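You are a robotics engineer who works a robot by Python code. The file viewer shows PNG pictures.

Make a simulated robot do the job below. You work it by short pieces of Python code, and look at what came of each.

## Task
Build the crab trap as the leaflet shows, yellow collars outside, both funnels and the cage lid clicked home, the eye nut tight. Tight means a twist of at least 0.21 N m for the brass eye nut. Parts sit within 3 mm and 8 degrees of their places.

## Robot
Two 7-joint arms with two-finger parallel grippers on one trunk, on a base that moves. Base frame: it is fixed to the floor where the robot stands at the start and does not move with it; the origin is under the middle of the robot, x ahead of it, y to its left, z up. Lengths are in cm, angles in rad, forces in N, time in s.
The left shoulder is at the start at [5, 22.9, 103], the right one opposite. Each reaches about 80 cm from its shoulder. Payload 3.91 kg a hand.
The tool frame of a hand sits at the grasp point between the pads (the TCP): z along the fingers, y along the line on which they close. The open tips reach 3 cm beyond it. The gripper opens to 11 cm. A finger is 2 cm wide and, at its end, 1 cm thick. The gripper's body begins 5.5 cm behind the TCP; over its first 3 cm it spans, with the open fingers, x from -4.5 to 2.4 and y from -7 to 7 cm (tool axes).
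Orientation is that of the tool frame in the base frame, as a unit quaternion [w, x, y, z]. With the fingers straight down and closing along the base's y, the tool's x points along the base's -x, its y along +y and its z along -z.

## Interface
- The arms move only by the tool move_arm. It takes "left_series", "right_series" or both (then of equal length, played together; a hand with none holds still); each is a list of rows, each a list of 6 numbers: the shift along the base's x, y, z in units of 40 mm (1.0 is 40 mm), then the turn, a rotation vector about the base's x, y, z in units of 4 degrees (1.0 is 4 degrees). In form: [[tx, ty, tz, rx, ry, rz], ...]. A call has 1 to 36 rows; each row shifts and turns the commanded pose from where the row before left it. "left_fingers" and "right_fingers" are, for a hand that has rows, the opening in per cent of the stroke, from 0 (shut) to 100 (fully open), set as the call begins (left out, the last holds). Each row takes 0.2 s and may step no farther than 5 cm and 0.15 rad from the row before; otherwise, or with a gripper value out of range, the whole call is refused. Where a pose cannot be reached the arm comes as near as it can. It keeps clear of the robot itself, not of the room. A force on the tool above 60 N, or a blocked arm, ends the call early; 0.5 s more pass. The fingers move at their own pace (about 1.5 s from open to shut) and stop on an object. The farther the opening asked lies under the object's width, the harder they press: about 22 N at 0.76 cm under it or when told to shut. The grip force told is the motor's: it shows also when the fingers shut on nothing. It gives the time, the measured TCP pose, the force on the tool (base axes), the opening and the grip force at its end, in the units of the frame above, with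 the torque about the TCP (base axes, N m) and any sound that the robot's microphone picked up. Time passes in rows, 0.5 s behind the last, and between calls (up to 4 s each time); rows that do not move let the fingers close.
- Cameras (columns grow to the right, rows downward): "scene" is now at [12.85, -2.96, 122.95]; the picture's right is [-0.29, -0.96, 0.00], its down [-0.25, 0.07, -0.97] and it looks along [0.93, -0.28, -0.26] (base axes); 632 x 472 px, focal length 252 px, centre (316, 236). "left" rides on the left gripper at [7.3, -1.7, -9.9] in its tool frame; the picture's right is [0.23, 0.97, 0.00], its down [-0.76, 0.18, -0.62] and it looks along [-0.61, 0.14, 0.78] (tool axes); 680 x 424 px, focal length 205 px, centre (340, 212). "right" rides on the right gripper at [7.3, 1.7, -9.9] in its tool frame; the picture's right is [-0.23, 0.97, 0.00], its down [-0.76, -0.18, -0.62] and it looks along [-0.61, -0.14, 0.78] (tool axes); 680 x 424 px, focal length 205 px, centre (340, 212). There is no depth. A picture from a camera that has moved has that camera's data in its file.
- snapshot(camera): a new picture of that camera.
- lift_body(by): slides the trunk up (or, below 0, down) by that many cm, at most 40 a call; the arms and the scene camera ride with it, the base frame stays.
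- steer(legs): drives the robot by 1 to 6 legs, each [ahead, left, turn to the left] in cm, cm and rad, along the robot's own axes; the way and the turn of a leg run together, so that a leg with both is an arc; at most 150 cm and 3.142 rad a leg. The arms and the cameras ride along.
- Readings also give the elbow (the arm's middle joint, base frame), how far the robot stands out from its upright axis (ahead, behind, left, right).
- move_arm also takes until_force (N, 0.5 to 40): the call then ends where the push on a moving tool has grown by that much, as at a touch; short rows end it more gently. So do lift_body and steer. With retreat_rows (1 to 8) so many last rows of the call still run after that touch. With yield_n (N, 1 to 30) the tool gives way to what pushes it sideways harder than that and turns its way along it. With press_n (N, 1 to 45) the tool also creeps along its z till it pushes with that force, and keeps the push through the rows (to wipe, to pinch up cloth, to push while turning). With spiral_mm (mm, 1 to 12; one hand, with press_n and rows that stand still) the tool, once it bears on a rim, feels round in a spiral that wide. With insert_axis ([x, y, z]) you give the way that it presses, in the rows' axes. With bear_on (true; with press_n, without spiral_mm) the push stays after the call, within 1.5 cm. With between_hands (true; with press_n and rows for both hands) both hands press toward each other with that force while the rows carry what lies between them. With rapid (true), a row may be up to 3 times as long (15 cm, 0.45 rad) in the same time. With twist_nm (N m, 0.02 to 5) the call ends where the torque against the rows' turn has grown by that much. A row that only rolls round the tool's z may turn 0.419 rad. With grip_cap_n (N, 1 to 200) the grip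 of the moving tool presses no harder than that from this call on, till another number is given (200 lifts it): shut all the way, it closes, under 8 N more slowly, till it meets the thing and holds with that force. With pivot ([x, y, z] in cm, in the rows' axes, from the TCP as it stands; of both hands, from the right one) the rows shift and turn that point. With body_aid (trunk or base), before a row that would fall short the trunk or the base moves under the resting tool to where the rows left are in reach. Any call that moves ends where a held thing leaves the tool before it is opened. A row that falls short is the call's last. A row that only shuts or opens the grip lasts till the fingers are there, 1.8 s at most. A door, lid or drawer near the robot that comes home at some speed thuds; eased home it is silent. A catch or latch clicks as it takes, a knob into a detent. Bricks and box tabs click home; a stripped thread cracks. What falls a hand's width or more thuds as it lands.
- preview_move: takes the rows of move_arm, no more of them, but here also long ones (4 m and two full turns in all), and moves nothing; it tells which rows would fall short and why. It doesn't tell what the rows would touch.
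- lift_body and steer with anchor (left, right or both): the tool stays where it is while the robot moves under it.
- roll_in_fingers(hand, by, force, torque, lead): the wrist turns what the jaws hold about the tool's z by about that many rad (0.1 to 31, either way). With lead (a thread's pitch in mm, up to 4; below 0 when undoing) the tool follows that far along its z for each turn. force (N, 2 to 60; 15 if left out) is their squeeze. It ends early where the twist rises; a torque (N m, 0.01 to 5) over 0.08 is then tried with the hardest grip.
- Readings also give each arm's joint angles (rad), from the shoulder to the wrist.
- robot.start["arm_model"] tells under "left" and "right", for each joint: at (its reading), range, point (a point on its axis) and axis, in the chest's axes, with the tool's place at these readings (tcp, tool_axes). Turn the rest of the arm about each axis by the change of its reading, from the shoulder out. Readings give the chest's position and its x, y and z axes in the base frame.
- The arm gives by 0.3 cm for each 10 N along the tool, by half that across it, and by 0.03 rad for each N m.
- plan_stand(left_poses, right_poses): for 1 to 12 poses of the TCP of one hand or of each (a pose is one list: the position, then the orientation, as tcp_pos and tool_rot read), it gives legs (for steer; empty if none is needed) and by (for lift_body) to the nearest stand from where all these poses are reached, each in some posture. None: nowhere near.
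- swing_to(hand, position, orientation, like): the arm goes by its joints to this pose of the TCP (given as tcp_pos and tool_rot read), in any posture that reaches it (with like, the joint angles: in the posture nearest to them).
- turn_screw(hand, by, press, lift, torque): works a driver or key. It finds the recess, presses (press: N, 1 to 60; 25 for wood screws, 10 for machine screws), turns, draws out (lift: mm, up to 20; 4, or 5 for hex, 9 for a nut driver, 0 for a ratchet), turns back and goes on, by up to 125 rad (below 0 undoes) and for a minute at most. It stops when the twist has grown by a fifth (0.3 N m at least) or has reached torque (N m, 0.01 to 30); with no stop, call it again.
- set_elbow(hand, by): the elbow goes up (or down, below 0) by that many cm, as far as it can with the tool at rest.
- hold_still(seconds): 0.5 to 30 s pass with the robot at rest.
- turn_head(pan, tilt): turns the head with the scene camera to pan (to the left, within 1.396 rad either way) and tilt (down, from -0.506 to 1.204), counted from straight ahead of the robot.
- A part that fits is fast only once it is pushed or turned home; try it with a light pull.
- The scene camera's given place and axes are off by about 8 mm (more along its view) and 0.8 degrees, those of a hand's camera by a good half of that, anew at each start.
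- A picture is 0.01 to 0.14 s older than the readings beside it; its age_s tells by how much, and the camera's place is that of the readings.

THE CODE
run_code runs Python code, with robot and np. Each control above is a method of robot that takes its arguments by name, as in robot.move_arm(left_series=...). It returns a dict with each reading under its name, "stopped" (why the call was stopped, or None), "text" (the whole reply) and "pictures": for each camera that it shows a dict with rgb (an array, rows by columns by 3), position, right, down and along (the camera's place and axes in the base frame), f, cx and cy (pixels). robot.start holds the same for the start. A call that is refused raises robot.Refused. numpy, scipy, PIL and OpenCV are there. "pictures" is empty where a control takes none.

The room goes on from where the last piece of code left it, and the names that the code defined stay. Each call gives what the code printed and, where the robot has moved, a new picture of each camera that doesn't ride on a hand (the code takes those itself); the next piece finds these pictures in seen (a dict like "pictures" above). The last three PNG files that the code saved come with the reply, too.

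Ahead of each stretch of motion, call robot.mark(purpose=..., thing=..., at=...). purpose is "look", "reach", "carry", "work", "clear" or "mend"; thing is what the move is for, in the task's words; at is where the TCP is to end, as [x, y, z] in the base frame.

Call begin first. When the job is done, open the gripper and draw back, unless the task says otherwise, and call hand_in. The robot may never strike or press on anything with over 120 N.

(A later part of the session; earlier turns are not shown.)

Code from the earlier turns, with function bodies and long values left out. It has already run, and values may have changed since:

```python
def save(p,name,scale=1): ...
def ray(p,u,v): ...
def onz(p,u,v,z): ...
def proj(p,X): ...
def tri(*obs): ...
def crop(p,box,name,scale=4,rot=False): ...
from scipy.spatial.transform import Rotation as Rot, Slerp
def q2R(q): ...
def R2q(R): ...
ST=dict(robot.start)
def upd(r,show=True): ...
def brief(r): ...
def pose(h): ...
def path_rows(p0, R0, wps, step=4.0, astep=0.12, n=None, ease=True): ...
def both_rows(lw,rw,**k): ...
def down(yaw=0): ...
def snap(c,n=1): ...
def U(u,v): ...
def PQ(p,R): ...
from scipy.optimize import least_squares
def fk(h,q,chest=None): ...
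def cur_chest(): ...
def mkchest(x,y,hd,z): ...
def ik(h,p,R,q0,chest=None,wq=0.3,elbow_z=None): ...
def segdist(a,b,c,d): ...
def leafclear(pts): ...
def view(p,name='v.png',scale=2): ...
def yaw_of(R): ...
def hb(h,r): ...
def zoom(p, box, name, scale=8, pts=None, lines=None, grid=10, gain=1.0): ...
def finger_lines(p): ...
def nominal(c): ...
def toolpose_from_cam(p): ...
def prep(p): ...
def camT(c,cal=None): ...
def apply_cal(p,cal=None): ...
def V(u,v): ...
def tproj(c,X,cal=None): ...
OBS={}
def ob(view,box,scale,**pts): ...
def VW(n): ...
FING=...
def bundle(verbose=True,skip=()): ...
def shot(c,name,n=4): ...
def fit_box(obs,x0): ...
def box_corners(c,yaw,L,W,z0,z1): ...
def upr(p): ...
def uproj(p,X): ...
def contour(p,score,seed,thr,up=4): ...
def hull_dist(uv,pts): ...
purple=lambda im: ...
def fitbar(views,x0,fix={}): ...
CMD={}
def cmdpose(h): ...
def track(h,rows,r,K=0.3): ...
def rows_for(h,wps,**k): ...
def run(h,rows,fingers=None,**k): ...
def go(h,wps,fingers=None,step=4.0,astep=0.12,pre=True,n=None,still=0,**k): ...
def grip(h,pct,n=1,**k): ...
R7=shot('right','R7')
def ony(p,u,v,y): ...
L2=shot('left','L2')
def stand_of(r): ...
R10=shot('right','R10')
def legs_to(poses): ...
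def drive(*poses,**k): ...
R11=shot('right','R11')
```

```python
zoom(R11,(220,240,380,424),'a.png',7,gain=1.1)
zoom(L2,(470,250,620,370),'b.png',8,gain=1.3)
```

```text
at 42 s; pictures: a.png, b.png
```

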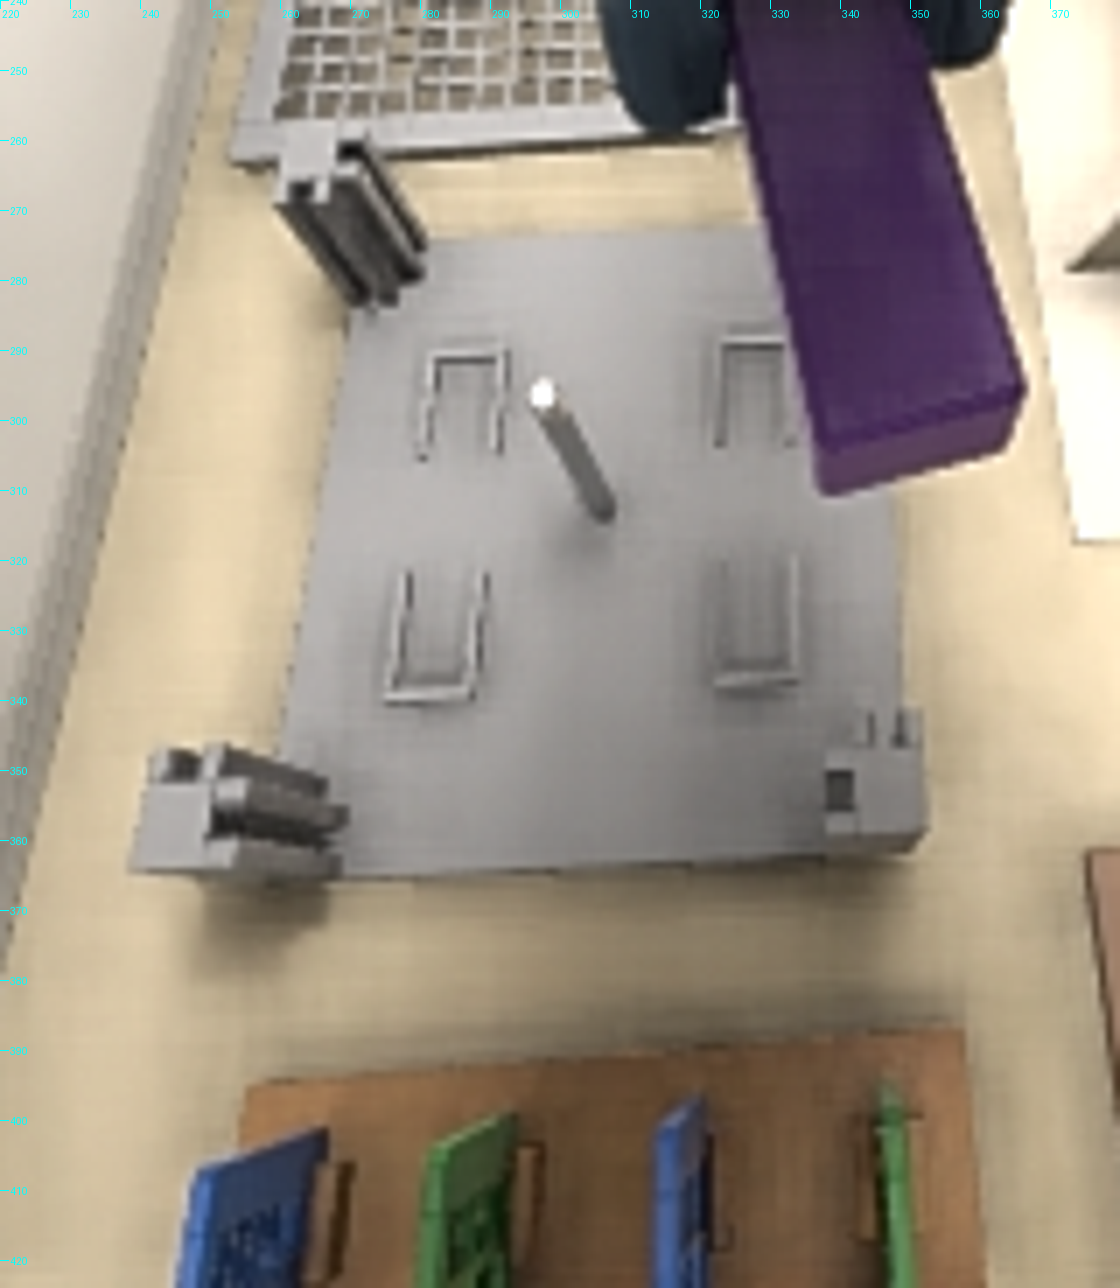

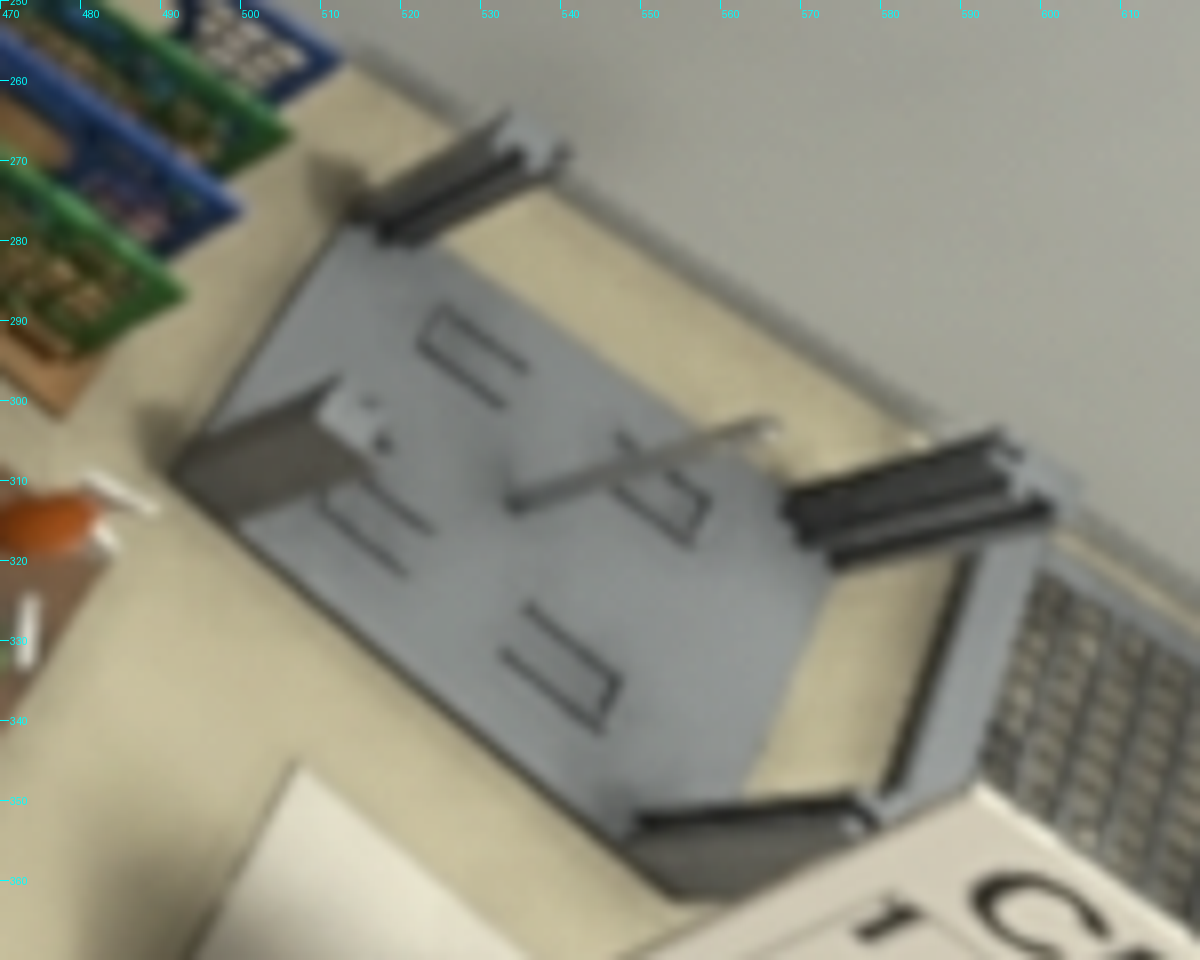

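```python
ob('R11',(220,240),7,rodt=(542,393),rodb=(606,516),cBL1=(385,700),cBR1=(428,351),cBL2=(473,695),cBR2=(509,347),cFL1=(714,686),cFL2=(801,681),cFR1=(720,337),pBLo=(132,872),pBRo=(281,123),pFLo=(928,832),foot=(1075,543))
ob('L2',(470,250),8,rodt=(768,427),rodb=(512,508),cBL1=(443,303),cBL2=(416,338),cBR1=(712,497),cBR2=(692,545),cFR1=(622,678),pBLo=(512,112),pBRo=(1080,488),pFLo=(315,415),foot=(299,763))
ob('R1',(0,0),1,rodt=(50+545/4.5,174+372/4.5),rodb=(50+618/4.5,174+422/4.5))
FING['left']=[(10.99,1,1,273.5,0),(0,0,0,0,0)][:0]
bundle(verbose=['rodt','rodb','cBL1','cBL2','cBR1','cBR2','cFR1','pBLo','pBRo','pFLo','foot'])
def tray(c,u,v,axis,val):
    o,M=camT(c);d=M@np.array([(340-u)/204.9,(212-v)/204.9,1]);return o+d*(val-o[axis])/d[axis]
for uv in[(178,203.5),(477,155),(129,155),(508,105)]: print(uv,tray('right',*uv,2,-5.5),tray('right',*uv,0,2.4))
for k,uv in dict(cBL1=(385,700),cBR1=(428,351),cBL2=(473,695),cBR2=(509,347),cFL1=(714,686),cFL2=(801,681),cFR1=(720,337)).items(): print(k,onz(R11,*V(220+uv[0]/7,240+uv[1]/7),77.9))
```

```text
right [ 0.14 -0.34 -0.34] [-0.13  0.36  0.17] sd [0.05 0.04 0.06] [0.11 0.11 0.16]
left [0.4 0.4 0.2] [-0.4   0.65  0.51] sd [0.4  0.39 0.38] [0.28 0.34 0.3 ] hw 0.94
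rms 0.53 big {('L2', 'rodb'): [-0.0, -1.4], ('R1', 'rodt'): [-0.4, -2.9]}
  rodt [94.77  0.59 87.56]
  rodb [94.46  1.25 77.26]
  cBL1 [100.86   5.41  77.05]
  cBL2 [98.37  5.64 77.11]
  cBR1 [100.37  -4.47  76.69]
  cBR2 [97.65 -4.21 76.96]
  cFR1 [90.74 -3.63 76.97]
  pBLo [104.05   9.25  85.36]
  pBRo [103.53  -9.43  84.11]
  pFLo [86.32 10.57 85.49]
  foot [80.18  3.44 76.1 ]
(178, 203.5) [ 2.41  5.19 -5.5 ] [ 2.4   5.2  -5.49]
(477, 155) [ 2.41 -5.08 -5.5 ] [ 2.4  -5.09 -5.49]
(129, 155) [-0.6   7.55 -5.5 ] [ 2.4   5.24 -7.25]
(508, 105) [-0.76 -9.11 -5.5 ] [ 2.4  -5.08 -7.3 ]
cBL1 [100.65   5.54  77.9 ]
cBR1 [100.07  -4.08  77.9 ]
cBL2 [98.19  5.7  77.9 ]
cBR2 [97.47 -3.91 77.9 ]
cFL1 [91.42  6.25 77.9 ]
cFL2 [88.97  6.4  77.9 ]
cFR1 [90.66 -3.46 77.9 ]
at 42 s; pictures: none, as the robot has not moved
```

```python
BY=-4.2
def bdir(a): return np.array([np.cos(np.radians(BY+a)),np.sin(np.radians(BY+a)),0])
def lean(R,towards,deg):  # hand body leans toward horizontal direction 'towards'
    ax=np.cross([0,0,1],towards);return Rot.from_rotvec(ax/np.linalg.norm(ax)*np.radians(deg))*R
robot.mark(purpose='carry',thing='ballast bar',at=[89.5,1.3,80.5])
r=go('right',[([89.0,1.4,96],lean(down(BY-90),bdir(180),5))],step=3)
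R12=shot('right','R12');view(R12,'r.png');zoom(R12,(180,190,420,424),'a.png',5.5,gain=1.1)
```

```text
t 43.8 stop:None right [88.93  1.55 95.88] yaw -94.4 z-axis [0.086, -0.008, -0.996] F [0.3, 0.3, -2.3] M [0.01, 0.05, -0.03] gap 1.76 gf 22.2
   q [1.464, 1.546, -1.854, 1.756, -1.738, 1.169, -0.239] elbow [75.93, -23.98, 126.01] chest [26.48, -0.87, 127.04] leaf clear 12.3
   >> right joints allow a turn about the tool's z of: [3.142, -2.618]
   >> stops so far: 2
at 44 s; pictures: scene, r.png, a.png
```

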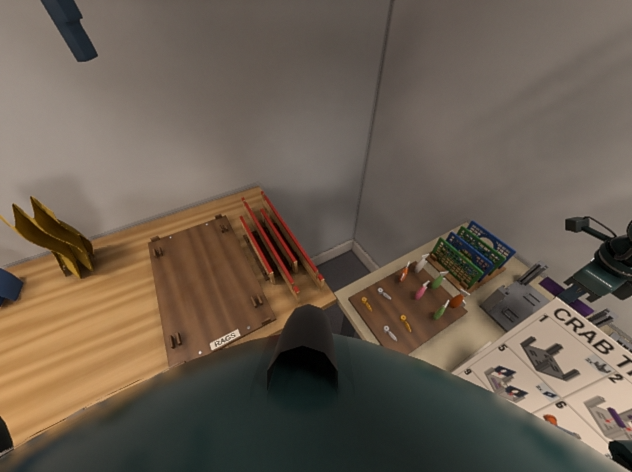

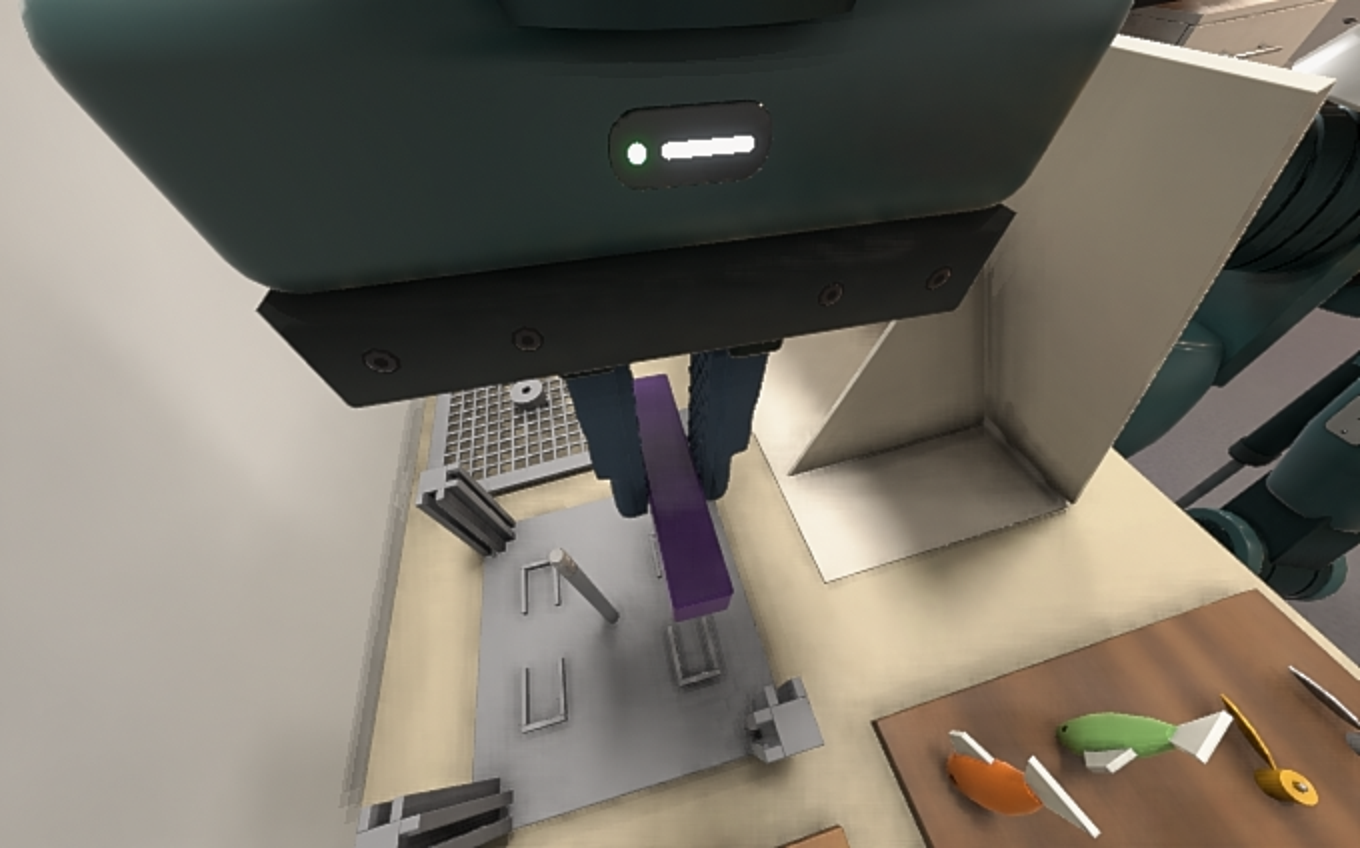

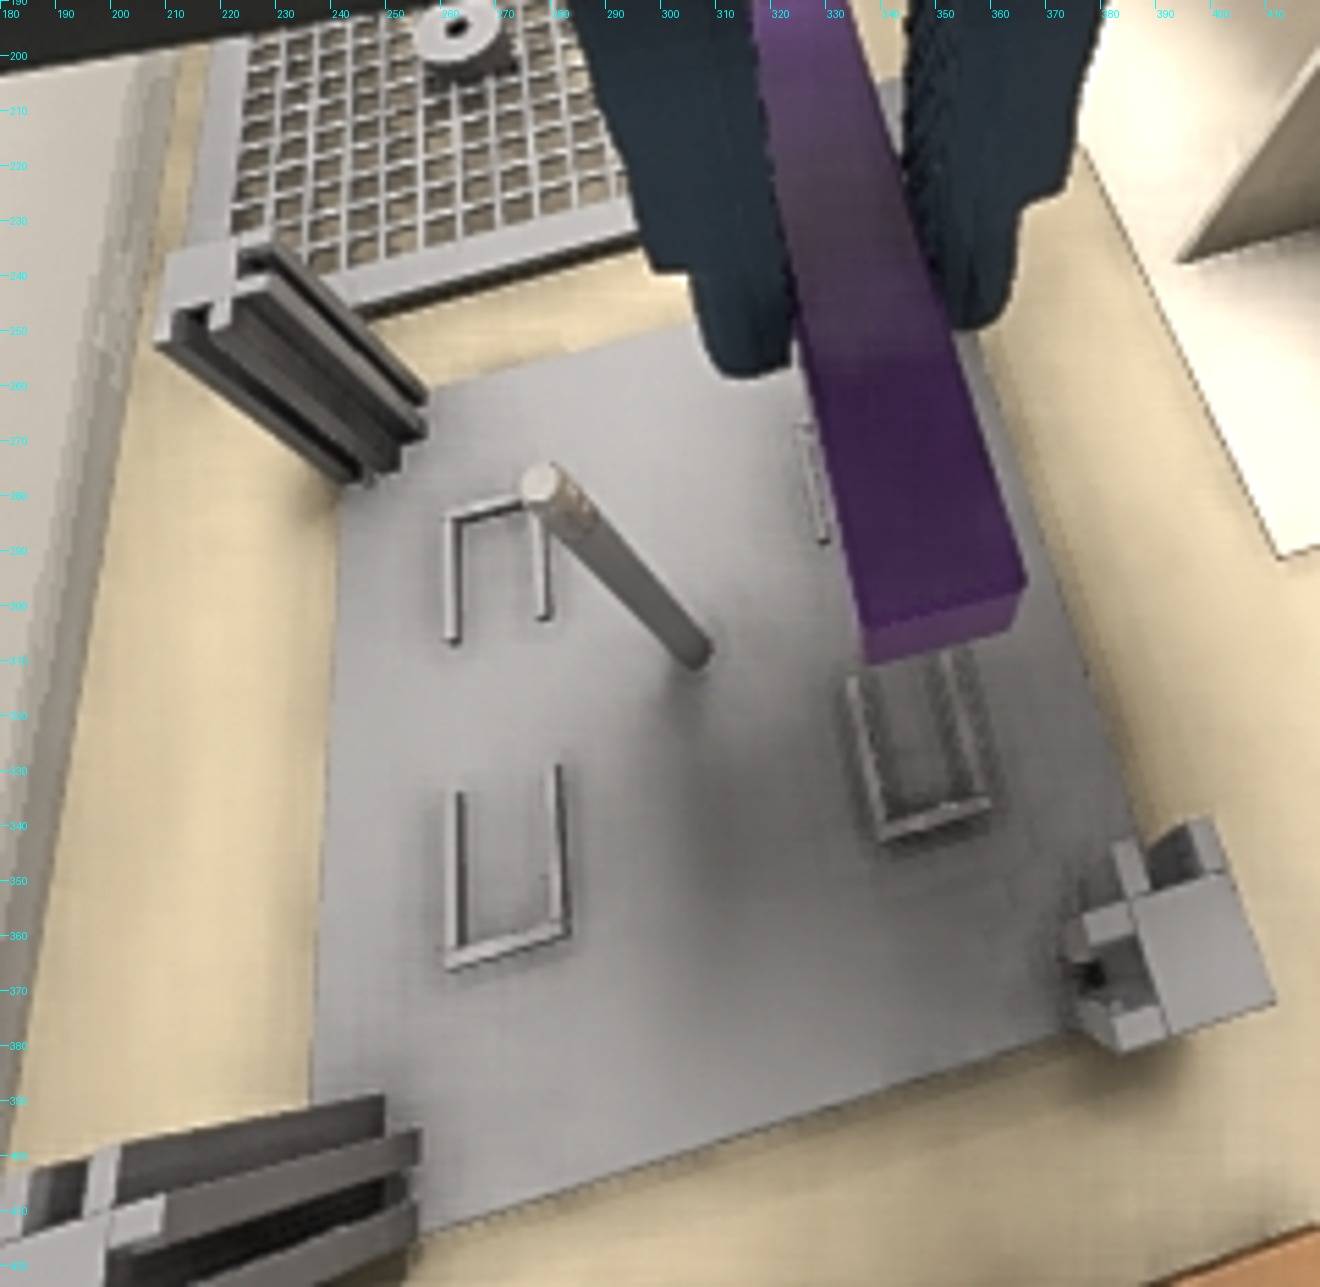

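```python
OBS['rodt']=[o for o in OBS['rodt'] if o[0]!='R1']
ob('R12',(180,190),5.5,rodt=(539,483),rodb=(697,655),cBL1=(445,971),cBL2=(571,934),cBR1=(445,516),cFL1=(879,843),cFL2=(991,803),pBRo=(168,254),pFLo=(1277,1001),foot=(1281,560),
   pFLa=(1205,816),pFLb=(1117,1053),pBRa=(153,343),pBRb=(268,230),pFLc=(1130,902),pBRc=(237,281),roofh=(456,27))
ob('R11',(220,240),7,pFLa=(920,709),pFLb=(827,835),pBRa=(276,204),pBRb=(366,123),pFLc=(860,751),pBRc=(334,163),pBLa=(151,749),pBLb=(233,872),pBLc=(212,784))
ob('R11',(0,0),2,roofh=(581.5,454.5),tray=(751,722))
ob('R12',(0,0),2,tray=(872,721))
ob('R10',(0,0),2,roofh=(596,735.5),disc=(520.5,553.5),smps=(556,485),roofBR=(484,675),roofFR=(654,600))
ob('R9',(0,0),2,roofh=(612,811.5),disc=(515,605),smps=(549,526),roofBR=(483,752),roofFR=(665,648))
ob('R1',(290,185),8,disc=(109,336))
ob('L1',(0,0),2,disc=(1090,533.5),roofh=(972.5,523))
bundle(verbose=['rodt','rodb','cBL1','cBL2','cBR1','cFL1','cFL2','pBLo','pBRo','pFLo','pFLa','pFLb','pFLc','pBRa','pBRb','pBRc','foot','roofh','disc','roofBR','roofFR'])
BM=dict(cx=94.6,cy=1.0,yaw=-4.2,z0=77.2,zc=77.6,zr=87.6,zp=85.4,co=5.8,ci=3.3,cl=4.85,P=9.0,Pl=6.5,Pc=7.3)
def bpts(m):
    g=lambda k:m[k];co,ci,cl,Pp,Pl,Pc,zc,zp=map(g,['co','ci','cl','P','Pl','Pc','zc','zp'])
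    d=dict(rodt=(0,0,m['zr']),rodb=(0,0,m['z0']),cBL1=(co,cl,zc),cBL2=(ci,cl,zc),cBR1=(co,-cl,zc),cBR2=(ci,-cl,zc),cFL1=(-ci,cl,zc),cFL2=(-co,cl,zc),cFR1=(-ci,-cl,zc),cFR2=(-co,-cl,zc))
    for n,sx,sy in[('BL',1,1),('BR',1,-1),('FL',-1,1),('FR',-1,-1)]:
        d['p'+n+'o']=(sx*Pp,sy*Pp,zp);d['p'+n+'a']=(sx*Pp,sy*Pl,zp);d['p'+n+'b']=(sx*Pl,sy*Pp,zp);d['p'+n+'c']=(sx*Pc,sy*Pc,zp)
    Rz=Rot.from_euler('z',m['yaw'],degrees=True)
    return {k:Rz.apply(v)+[m['cx'],m['cy'],0] for k,v in d.items()}
def fitbase(keys=None,views=None):
    keys=keys or list(BM)
    def f(x):
        m=dict(BM);m.update(zip(keys,x));B=bpts(m)
        return np.concatenate([(uproj(VW(v),B[k])-[u,w])*(1 if VW(v)['cam']=='right' else 0.6) for k in B for v,u,w in OBS.get(k,[]) if views is None or v in views])
    s=least_squares(f,[BM[k] for k in keys],loss='soft_l1',f_scale=0.7);BM.update(zip(keys,map(float,s.x)))
    print({k:round(v,2) for k,v in BM.items()},'rms',np.sqrt(np.mean(s.fun**2)).round(2))
fitbase()
def B2W(x,y,z): return Rot.from_euler('z',BM['yaw'],degrees=True).apply([x,y,0])+[BM['cx'],BM['cy'],z]
# bar in the tool frame
zoom(R7,(300,175,380,320),'a.png',9)
```

```text
right [ 0.17 -0.33 -0.34] [-0.11  0.26  0.22] sd [0.04 0.03 0.06] [0.1  0.1  0.12]
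left [0.35 0.04 0.14] [-0.19  0.56  0.42] sd [0.37 0.31 0.35] [0.23 0.27 0.24] hw 0.94
rms 0.39 big {}
  rodt [94.53  0.92 89.12]
  rodb [94.46  1.07 77.73]
  cBL1 [100.6    5.42  78.26]
  cBL2 [98.07  5.6  78.2 ]
  cBR1 [100.    -4.22  78.05]
  cFL1 [91.54  5.92 76.71]
  cFL2 [88.93  5.99 76.57]
  pBLo [103.67   9.17  86.38]
  pBRo [103.02  -8.96  85.53]
  pFLo [86.35 10.37 86.18]
  pFLa [86.16  8.07 85.68]
  pFLb [88.63 10.23 85.68]
  pFLc [87.66  8.7  85.2 ]
  pBRa [102.42  -5.81  86.7 ]
  pBRb [100.36  -8.19  86.29]
  pBRc [101.11  -7.17  86.13]
  foot [80.33  3.43 77.02]
  roofh [ 98.04 -20.58  79.06]
  disc [100.3  -41.06  77.78]
  roofBR [105.96 -29.79  79.56]
  roofFR [ 88.36 -28.97  77.97]
{'cx': 94.48, 'cy': 0.98, 'yaw': -4.15, 'z0': 77.55, 'zc': 77.97, 'zr': 89.26, 'zp': 86.18, 'co': 5.89, 'ci': 3.35, 'cl': 4.82, 'P': 8.79, 'Pl': 6.52, 'Pc': 7.26} rms 0.52
at 44 s; pictures: a.png
```

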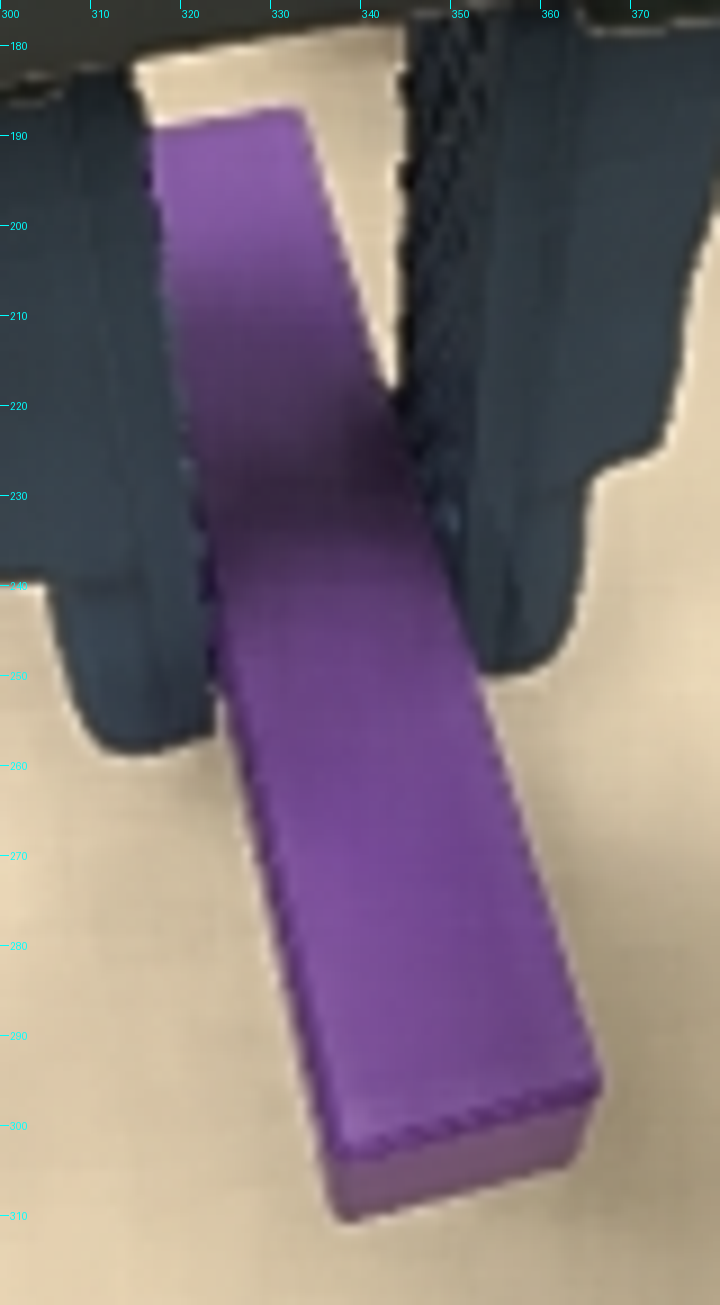

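```python
print(tray('right',13,25,0,2.4),tray('right',135,143,0,2.4),tray('right',565,3,0,2.4))
uv=np.array([(333.7,186.5),(366.9,295.2),(336.3,303.5),(337.6,311),(363.5,304.3)])
def f(x):
    xc,yc,zt,zb,L=x
    X=np.array([[xc-L/2,yc-.9,zt],[xc+L/2,yc-.9,zt],[xc+L/2,yc+.9,zt],[xc+L/2,yc+.9,zb],[xc+L/2,yc-.9,zb]])
    return np.r_[(tproj('right',X)-uv).ravel(),(L-8.95)*20]
s=least_squares(f,[0,0,1.6,3.2,9]);print(s.x,s.fun)
bar_t=np.array([s.x[0],s.x[1],s.x[3]])   # bottom centre of the bar in the tool frame
BY=BM['yaw'];cc=(BM['co']+BM['ci'])/2
Rp=lean(down(BY-90),bdir(180),10)
goal=B2W(-cc+0.0,0,BM['z0']+0.16)-Rp.apply(bar_t);print(goal)
r=go('right',[(goal+[0,0,1.8],Rp)],step=2.5)
def boxlines(B): return [[B[i] for i in(0,1,2,3,0)],[B[i] for i in(4,5,6,7,4)]]
def cradle_lines():
    out=[]
    for s in(1,-1):
        out.append([B2W(s*a,b,BM['zc']) for a,b in[(BM['ci'],BM['cl']),(BM['co'],BM['cl']),(BM['co'],-BM['cl']),(BM['ci'],-BM['cl']),(BM['ci'],BM['cl'])]])
    return out
R13=shot('right','R13');view(R13,'r.png');zoom(R13,(220,170,420,350),'a.png',7,gain=1.3,lines=cradle_lines())
```

```text
[ 2.4   5.16 -9.52] [ 2.4   4.95 -7.51] [ 2.4  -4.92 -9.5 ]
[-0.05 -0.03  1.9   3.83  8.96] [-0.03  0.29  0.26  0.05  0.02 -0.48 -0.83  0.3   0.56 -0.04  0.12]
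[89.24  1.41 81.49]
t 45.6 stop:None right [89.21  1.34 83.35] yaw -94.1 z-axis [0.174, -0.012, -0.985] F [-0.3, 0.3, -2.7] M [-0.03, -0.01, 0.03] gap 1.76 gf 22.4
   q [1.237, 1.325, -2.03, 1.552, -1.913, 0.766, -0.04] elbow [78.17, -18.3, 123.18] chest [26.64, -0.92, 127.27] leaf clear 8.4
   >> right joints allow a turn about the tool's z of: [2.967, -2.967]
   >> stops so far: 2
at 46 s; pictures: scene, r.png, a.png
```

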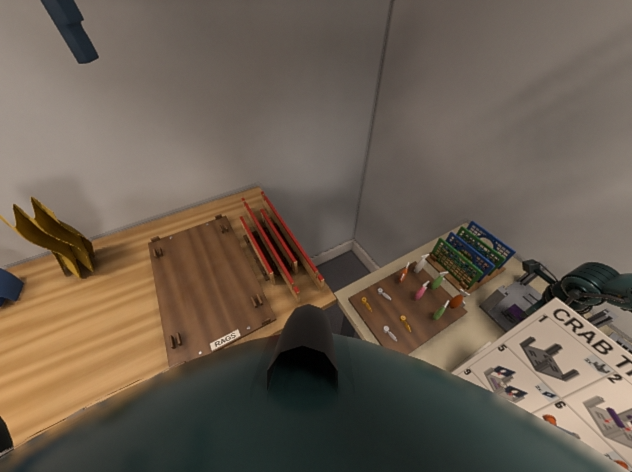

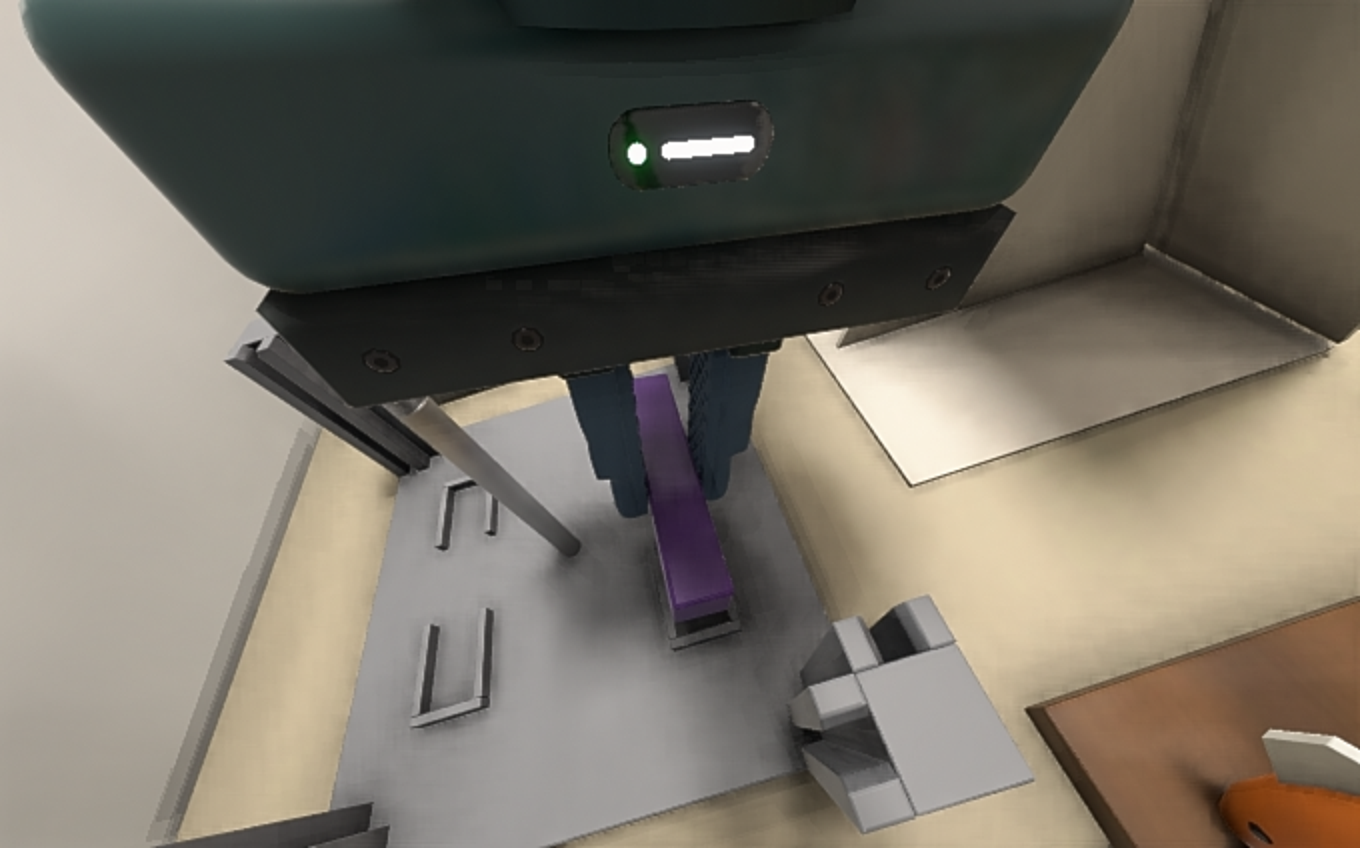

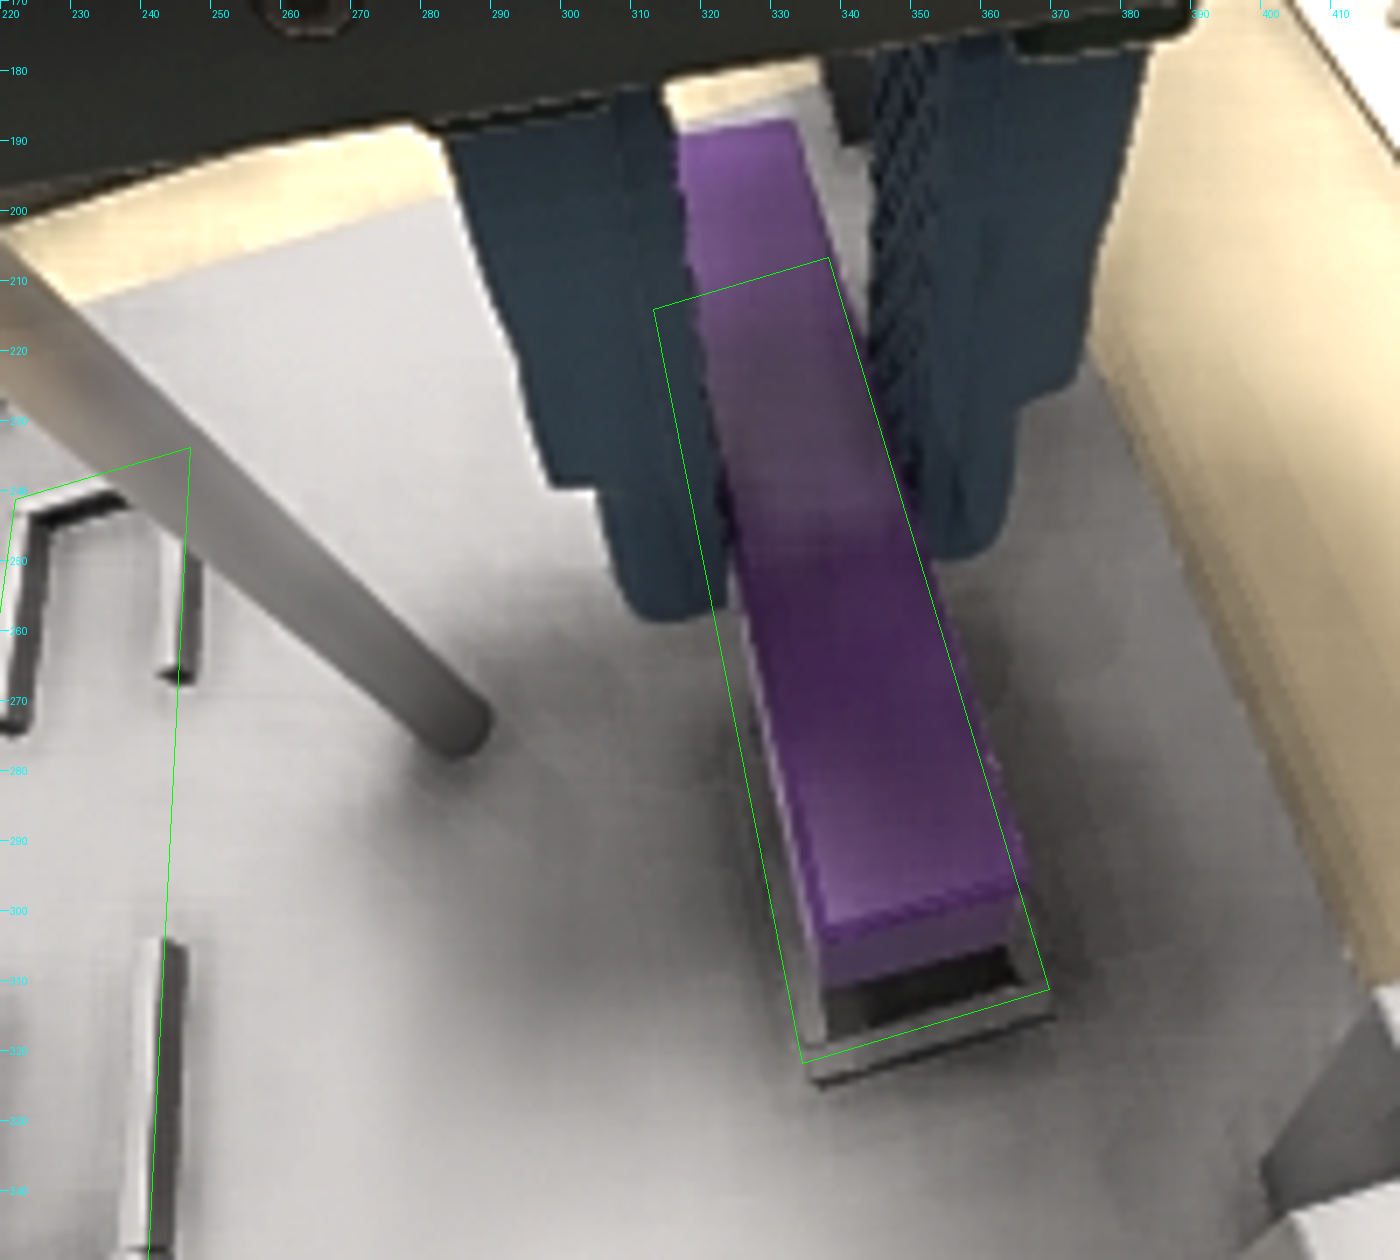

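```python
zoom(R13,(380,280,540,424),'a.png',7,gain=1.2)
zoom(R13,(190,225,310,375),'b.png',8,gain=1.2)
```

```text
at 46 s; pictures: a.png, b.png
```

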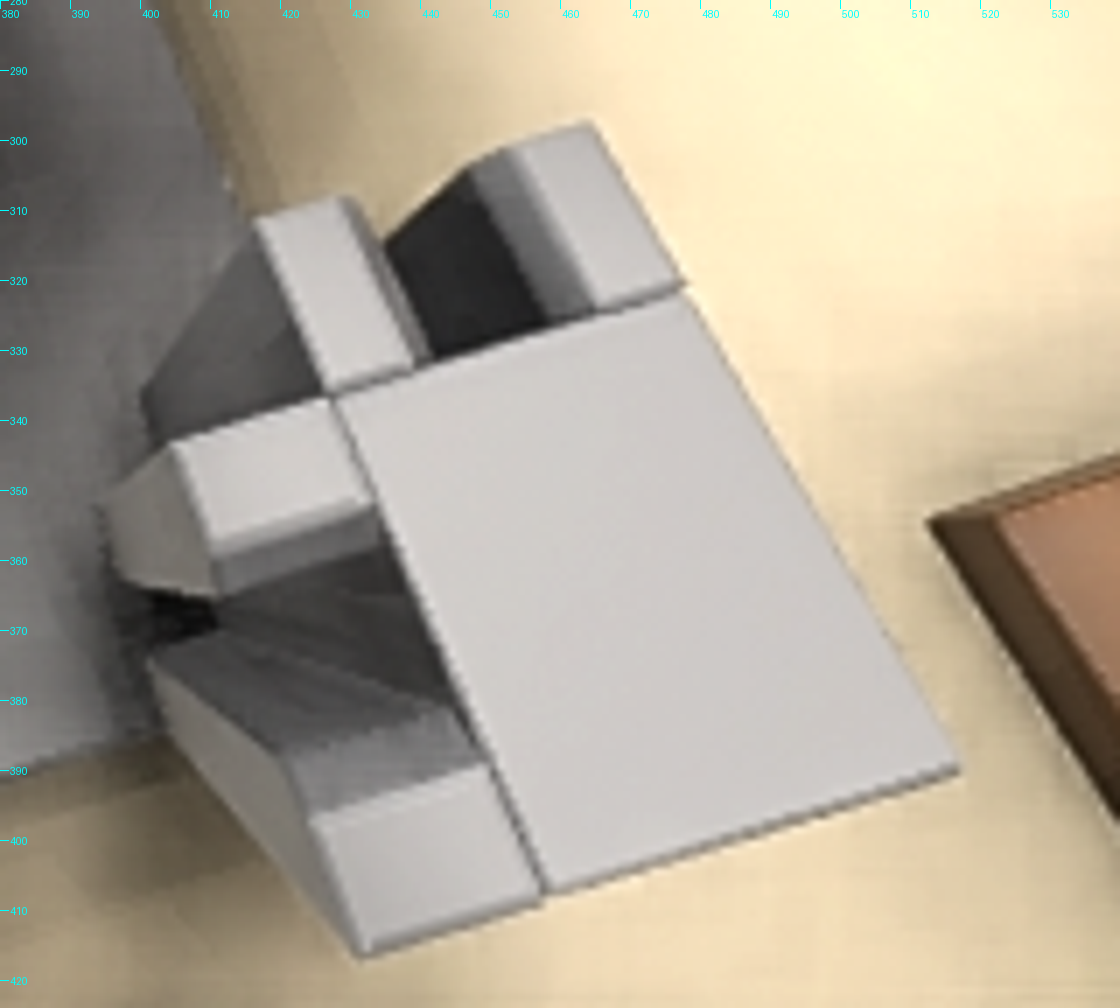

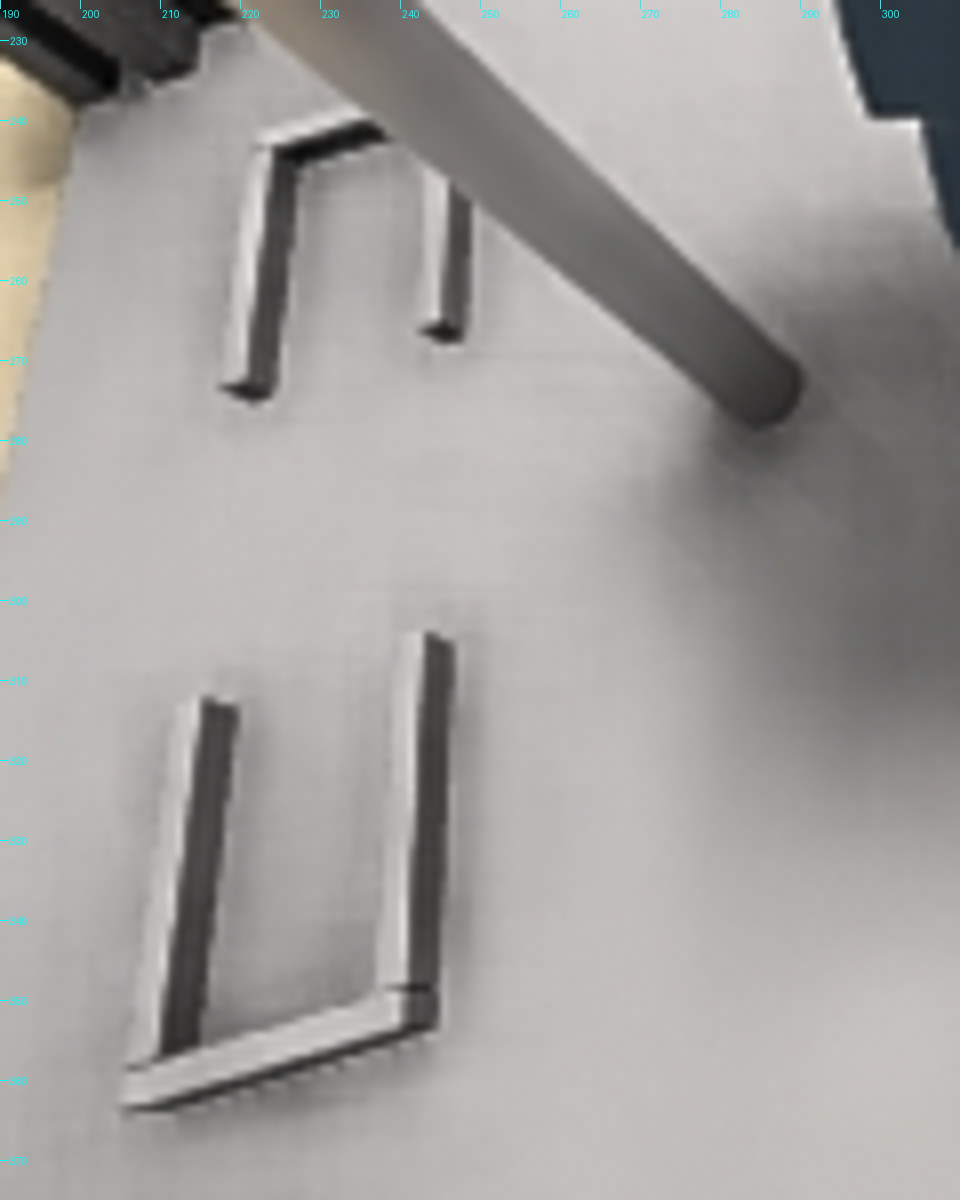

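```python
ob('R13',(380,280),7,pFLo=(961,770),pFLa=(591,120),pFLb=(360,960),pFLc=(332,397),tray=(926,522))
ob('R13',(190,225),8,cBL1=(120,1106),cBL2=(405,1026),cBR1=(263,136),rodb=(766,389))
ob('R13',(220,170),7,cFL1=(808,1080),cFL2=(1055,1009))
ob('R13',(0,0),2,foot=(911.5,486),pBRa=(224,362))
bundle(verbose=['rodt','rodb','cBL1','cBL2','cBR1','cFL1','cFL2','pFLo','pFLa','pFLb','pFLc','foot','tray'])
fitbase()
fitbase(keys=['cx','cy','yaw'],views=['R13'])
t,Rt=R13['tcp'],R13['R']
cc=(BM['co']+BM['ci'])/2
print('cradle centre (top) in tool',Rt.inv().apply(B2W(-cc,0,BM['zc'])-t),'end',Rt.inv().apply(B2W(-cc,BM['cl'],BM['zc'])-t))
print('R13 tcp',t,'cmd',CMD['right'][0])
for k,uvv in dict(a=(591,120),a2=(515,145),a3=(466,170),b1=(340,196),b2=(254,219),c=(332,397),o=(961,770),b=(360,960),bb=(311,816),bb2=(172,443),bb3=(210,552),e=(686,286)).items():
    X=onz(R13,*V(380+uvv[0]/7,280+uvv[1]/7),BM['zp']);print(k,Rot.from_euler('z',-BM['yaw'],degrees=True).apply(X-[BM['cx'],BM['cy'],0]))
```

```text
right [ 0.14 -0.33 -0.34] [-0.1   0.35  0.17] sd [0.04 0.03 0.06] [0.09 0.09 0.11]
left [0.33 0.1  0.16] [-0.23  0.55  0.44] sd [0.36 0.29 0.35] [0.23 0.27 0.23] hw 0.94
rms 0.4 big {}
  rodt [94.53  0.98 89.02]
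  rodb [94.44  1.15 77.7 ]
  cBL1 [100.61   5.5   78.17]
  cBL2 [98.02  5.74 78.32]
  cBR1 [99.96 -4.15 77.98]
  cFL1 [91.41  6.21 78.45]
  cFL2 [88.94  6.13 76.82]
  pFLo [86.34 10.48 86.16]
  pFLa [86.24  8.23 86.4 ]
  pFLb [88.61 10.31 86.34]
  pFLc [87.68  8.8  85.69]
  foot [80.31  3.51 76.95]
  tray [81.53 11.05 76.41]
{'cx': 94.46, 'cy': 1.08, 'yaw': -4.08, 'z0': 77.58, 'zc': 78.05, 'zr': 89.25, 'zp': 86.12, 'co': 5.86, 'ci': 3.36, 'cl': 4.84, 'P': 8.81, 'Pl': 6.52, 'Pc': 7.23} rms 0.52
{'cx': 94.47, 'cy': 1.09, 'yaw': -4.06, 'z0': 77.58, 'zc': 78.05, 'zr': 89.25, 'zp': 86.12, 'co': 5.86, 'ci': 3.36, 'cl': 4.84, 'P': 8.81, 'Pl': 6.52, 'Pc': 7.23} rms 0.42
cradle centre (top) in tool [ 0.01 -0.18  5.31] end [ 4.84 -0.17  5.3 ]
R13 tcp [89.12  1.46 83.3 ] cmd [89.23  1.39 83.31]
a [-8.83  6.51 86.12]
a2 [-8.46  6.52 86.12]
a3 [-8.21  6.56 86.12]
b1 [-7.63  6.51 86.12]
b2 [-7.23  6.5  86.12]
c [-7.23  7.22 86.12]
o [-8.79  8.8  86.12]
b [-6.52  8.82 86.12]
bb [-6.54  8.43 86.12]
bb2 [-6.53  7.21 86.12]
bb3 [-6.52  7.6  86.12]
e [-8.82  7.21 86.12]
at 46 s; pictures: none, as the robot has not moved
```

```python
def rel(h,p,goal):  # commanded position that puts the TCP at 'goal' as judged from picture p
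    return cmdpose(h)[0]+(np.array(goal)-p['tcp'])
bar_t=np.array([-0.05,-0.03,3.65])
goal=B2W(-cc+0.04,0,BM['z0']+0.16)-R13['R'].apply(bar_t);print(goal,goal-R13['tcp'])
g=rel('right',R13,goal)
p0=cmdpose('right')[0];d=g+[0,0,0.9]-p0
rows=[list(d/2/4)+[0,0,0]]*2+[[0,0,-0.15/4,0,0,0]]*10
r=run('right',rows,until_force=4)
R14=shot('right','R14');zoom(R14,(260,170,420,350),'a.png',7,gain=1.4,lines=cradle_lines())
```

```text
[89.31  1.51 81.34] [ 0.19  0.04 -1.96]
t 47.5 stop:stopped in row 7 (right hand): the force on the tool changed by as much as was asked; the commanded pose now lies on the row's line, as far along as the tool got right [89.34  1.54 81.77] yaw -94.1 z-axis [0.176, -0.013, -0.984] F [0.7, -0.7, -2.6] M [-0.03, 0.02, 0.01] gap 1.76 gf 21.9
   q [1.237, 1.279, -2.084, 1.499, -1.895, 0.714, -0.031] elbow [78.29, -16.95, 122.73] chest [26.7, -0.8, 127.22] leaf clear 8.2
   >> right joints allow a turn about the tool's z of: [2.967, -2.967]
   >> stops so far: 2
   >> stopped in row 7 (right hand): the force on the tool changed by as much as was asked; the commanded pose now lies on the row's line, as far along as the tool got
at 48 s; pictures: scene, a.png
```

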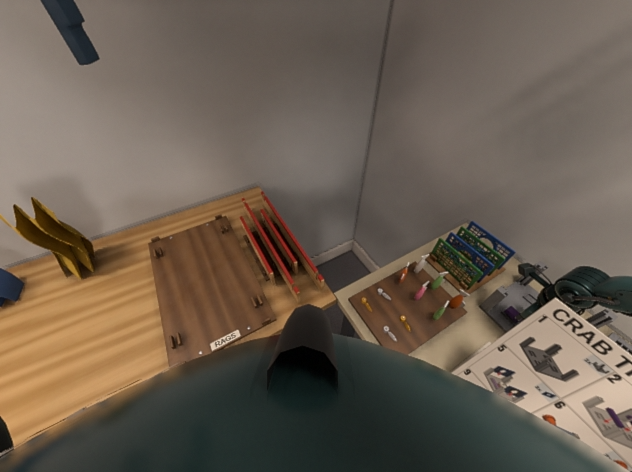

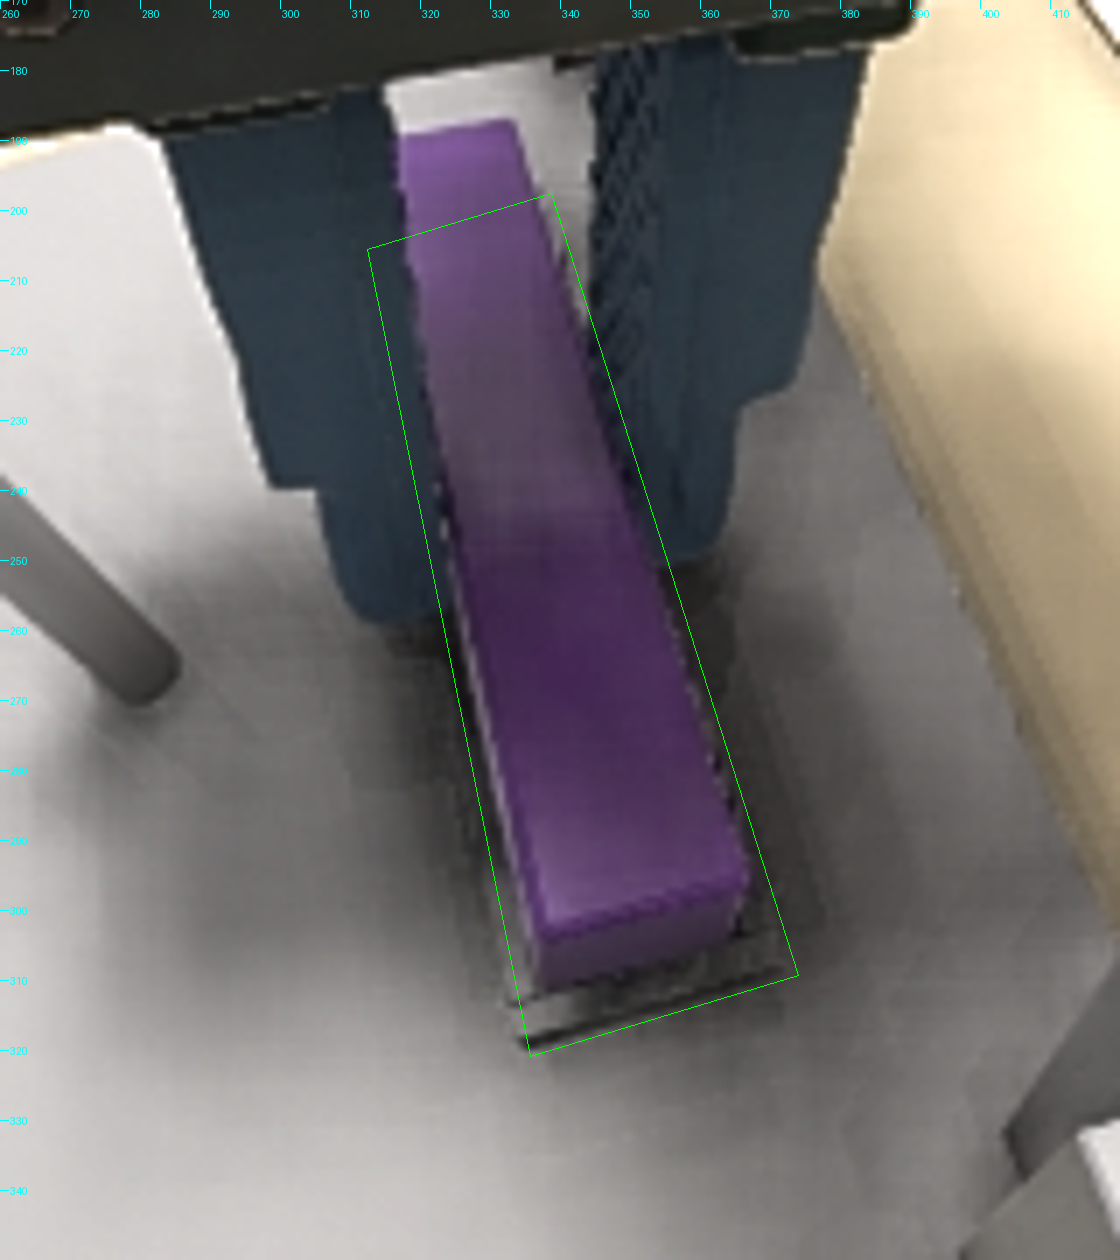

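```python
ob('R14',(260,170),7,cFL1=(513,1040),rodb=(143,671))
zoom(R14,(390,260,560,424),'a.png',6,gain=1.2,pts=list(bpts(BM).values()))
zoom(R14,(180,210,310,370),'b.png',7,gain=1.2,pts=list(bpts(BM).values()))
zoom(R14,(322,280,386,330),'c.png',16,gain=2.2)
```

```text
at 48 s; pictures: a.png, b.png, c.png
```

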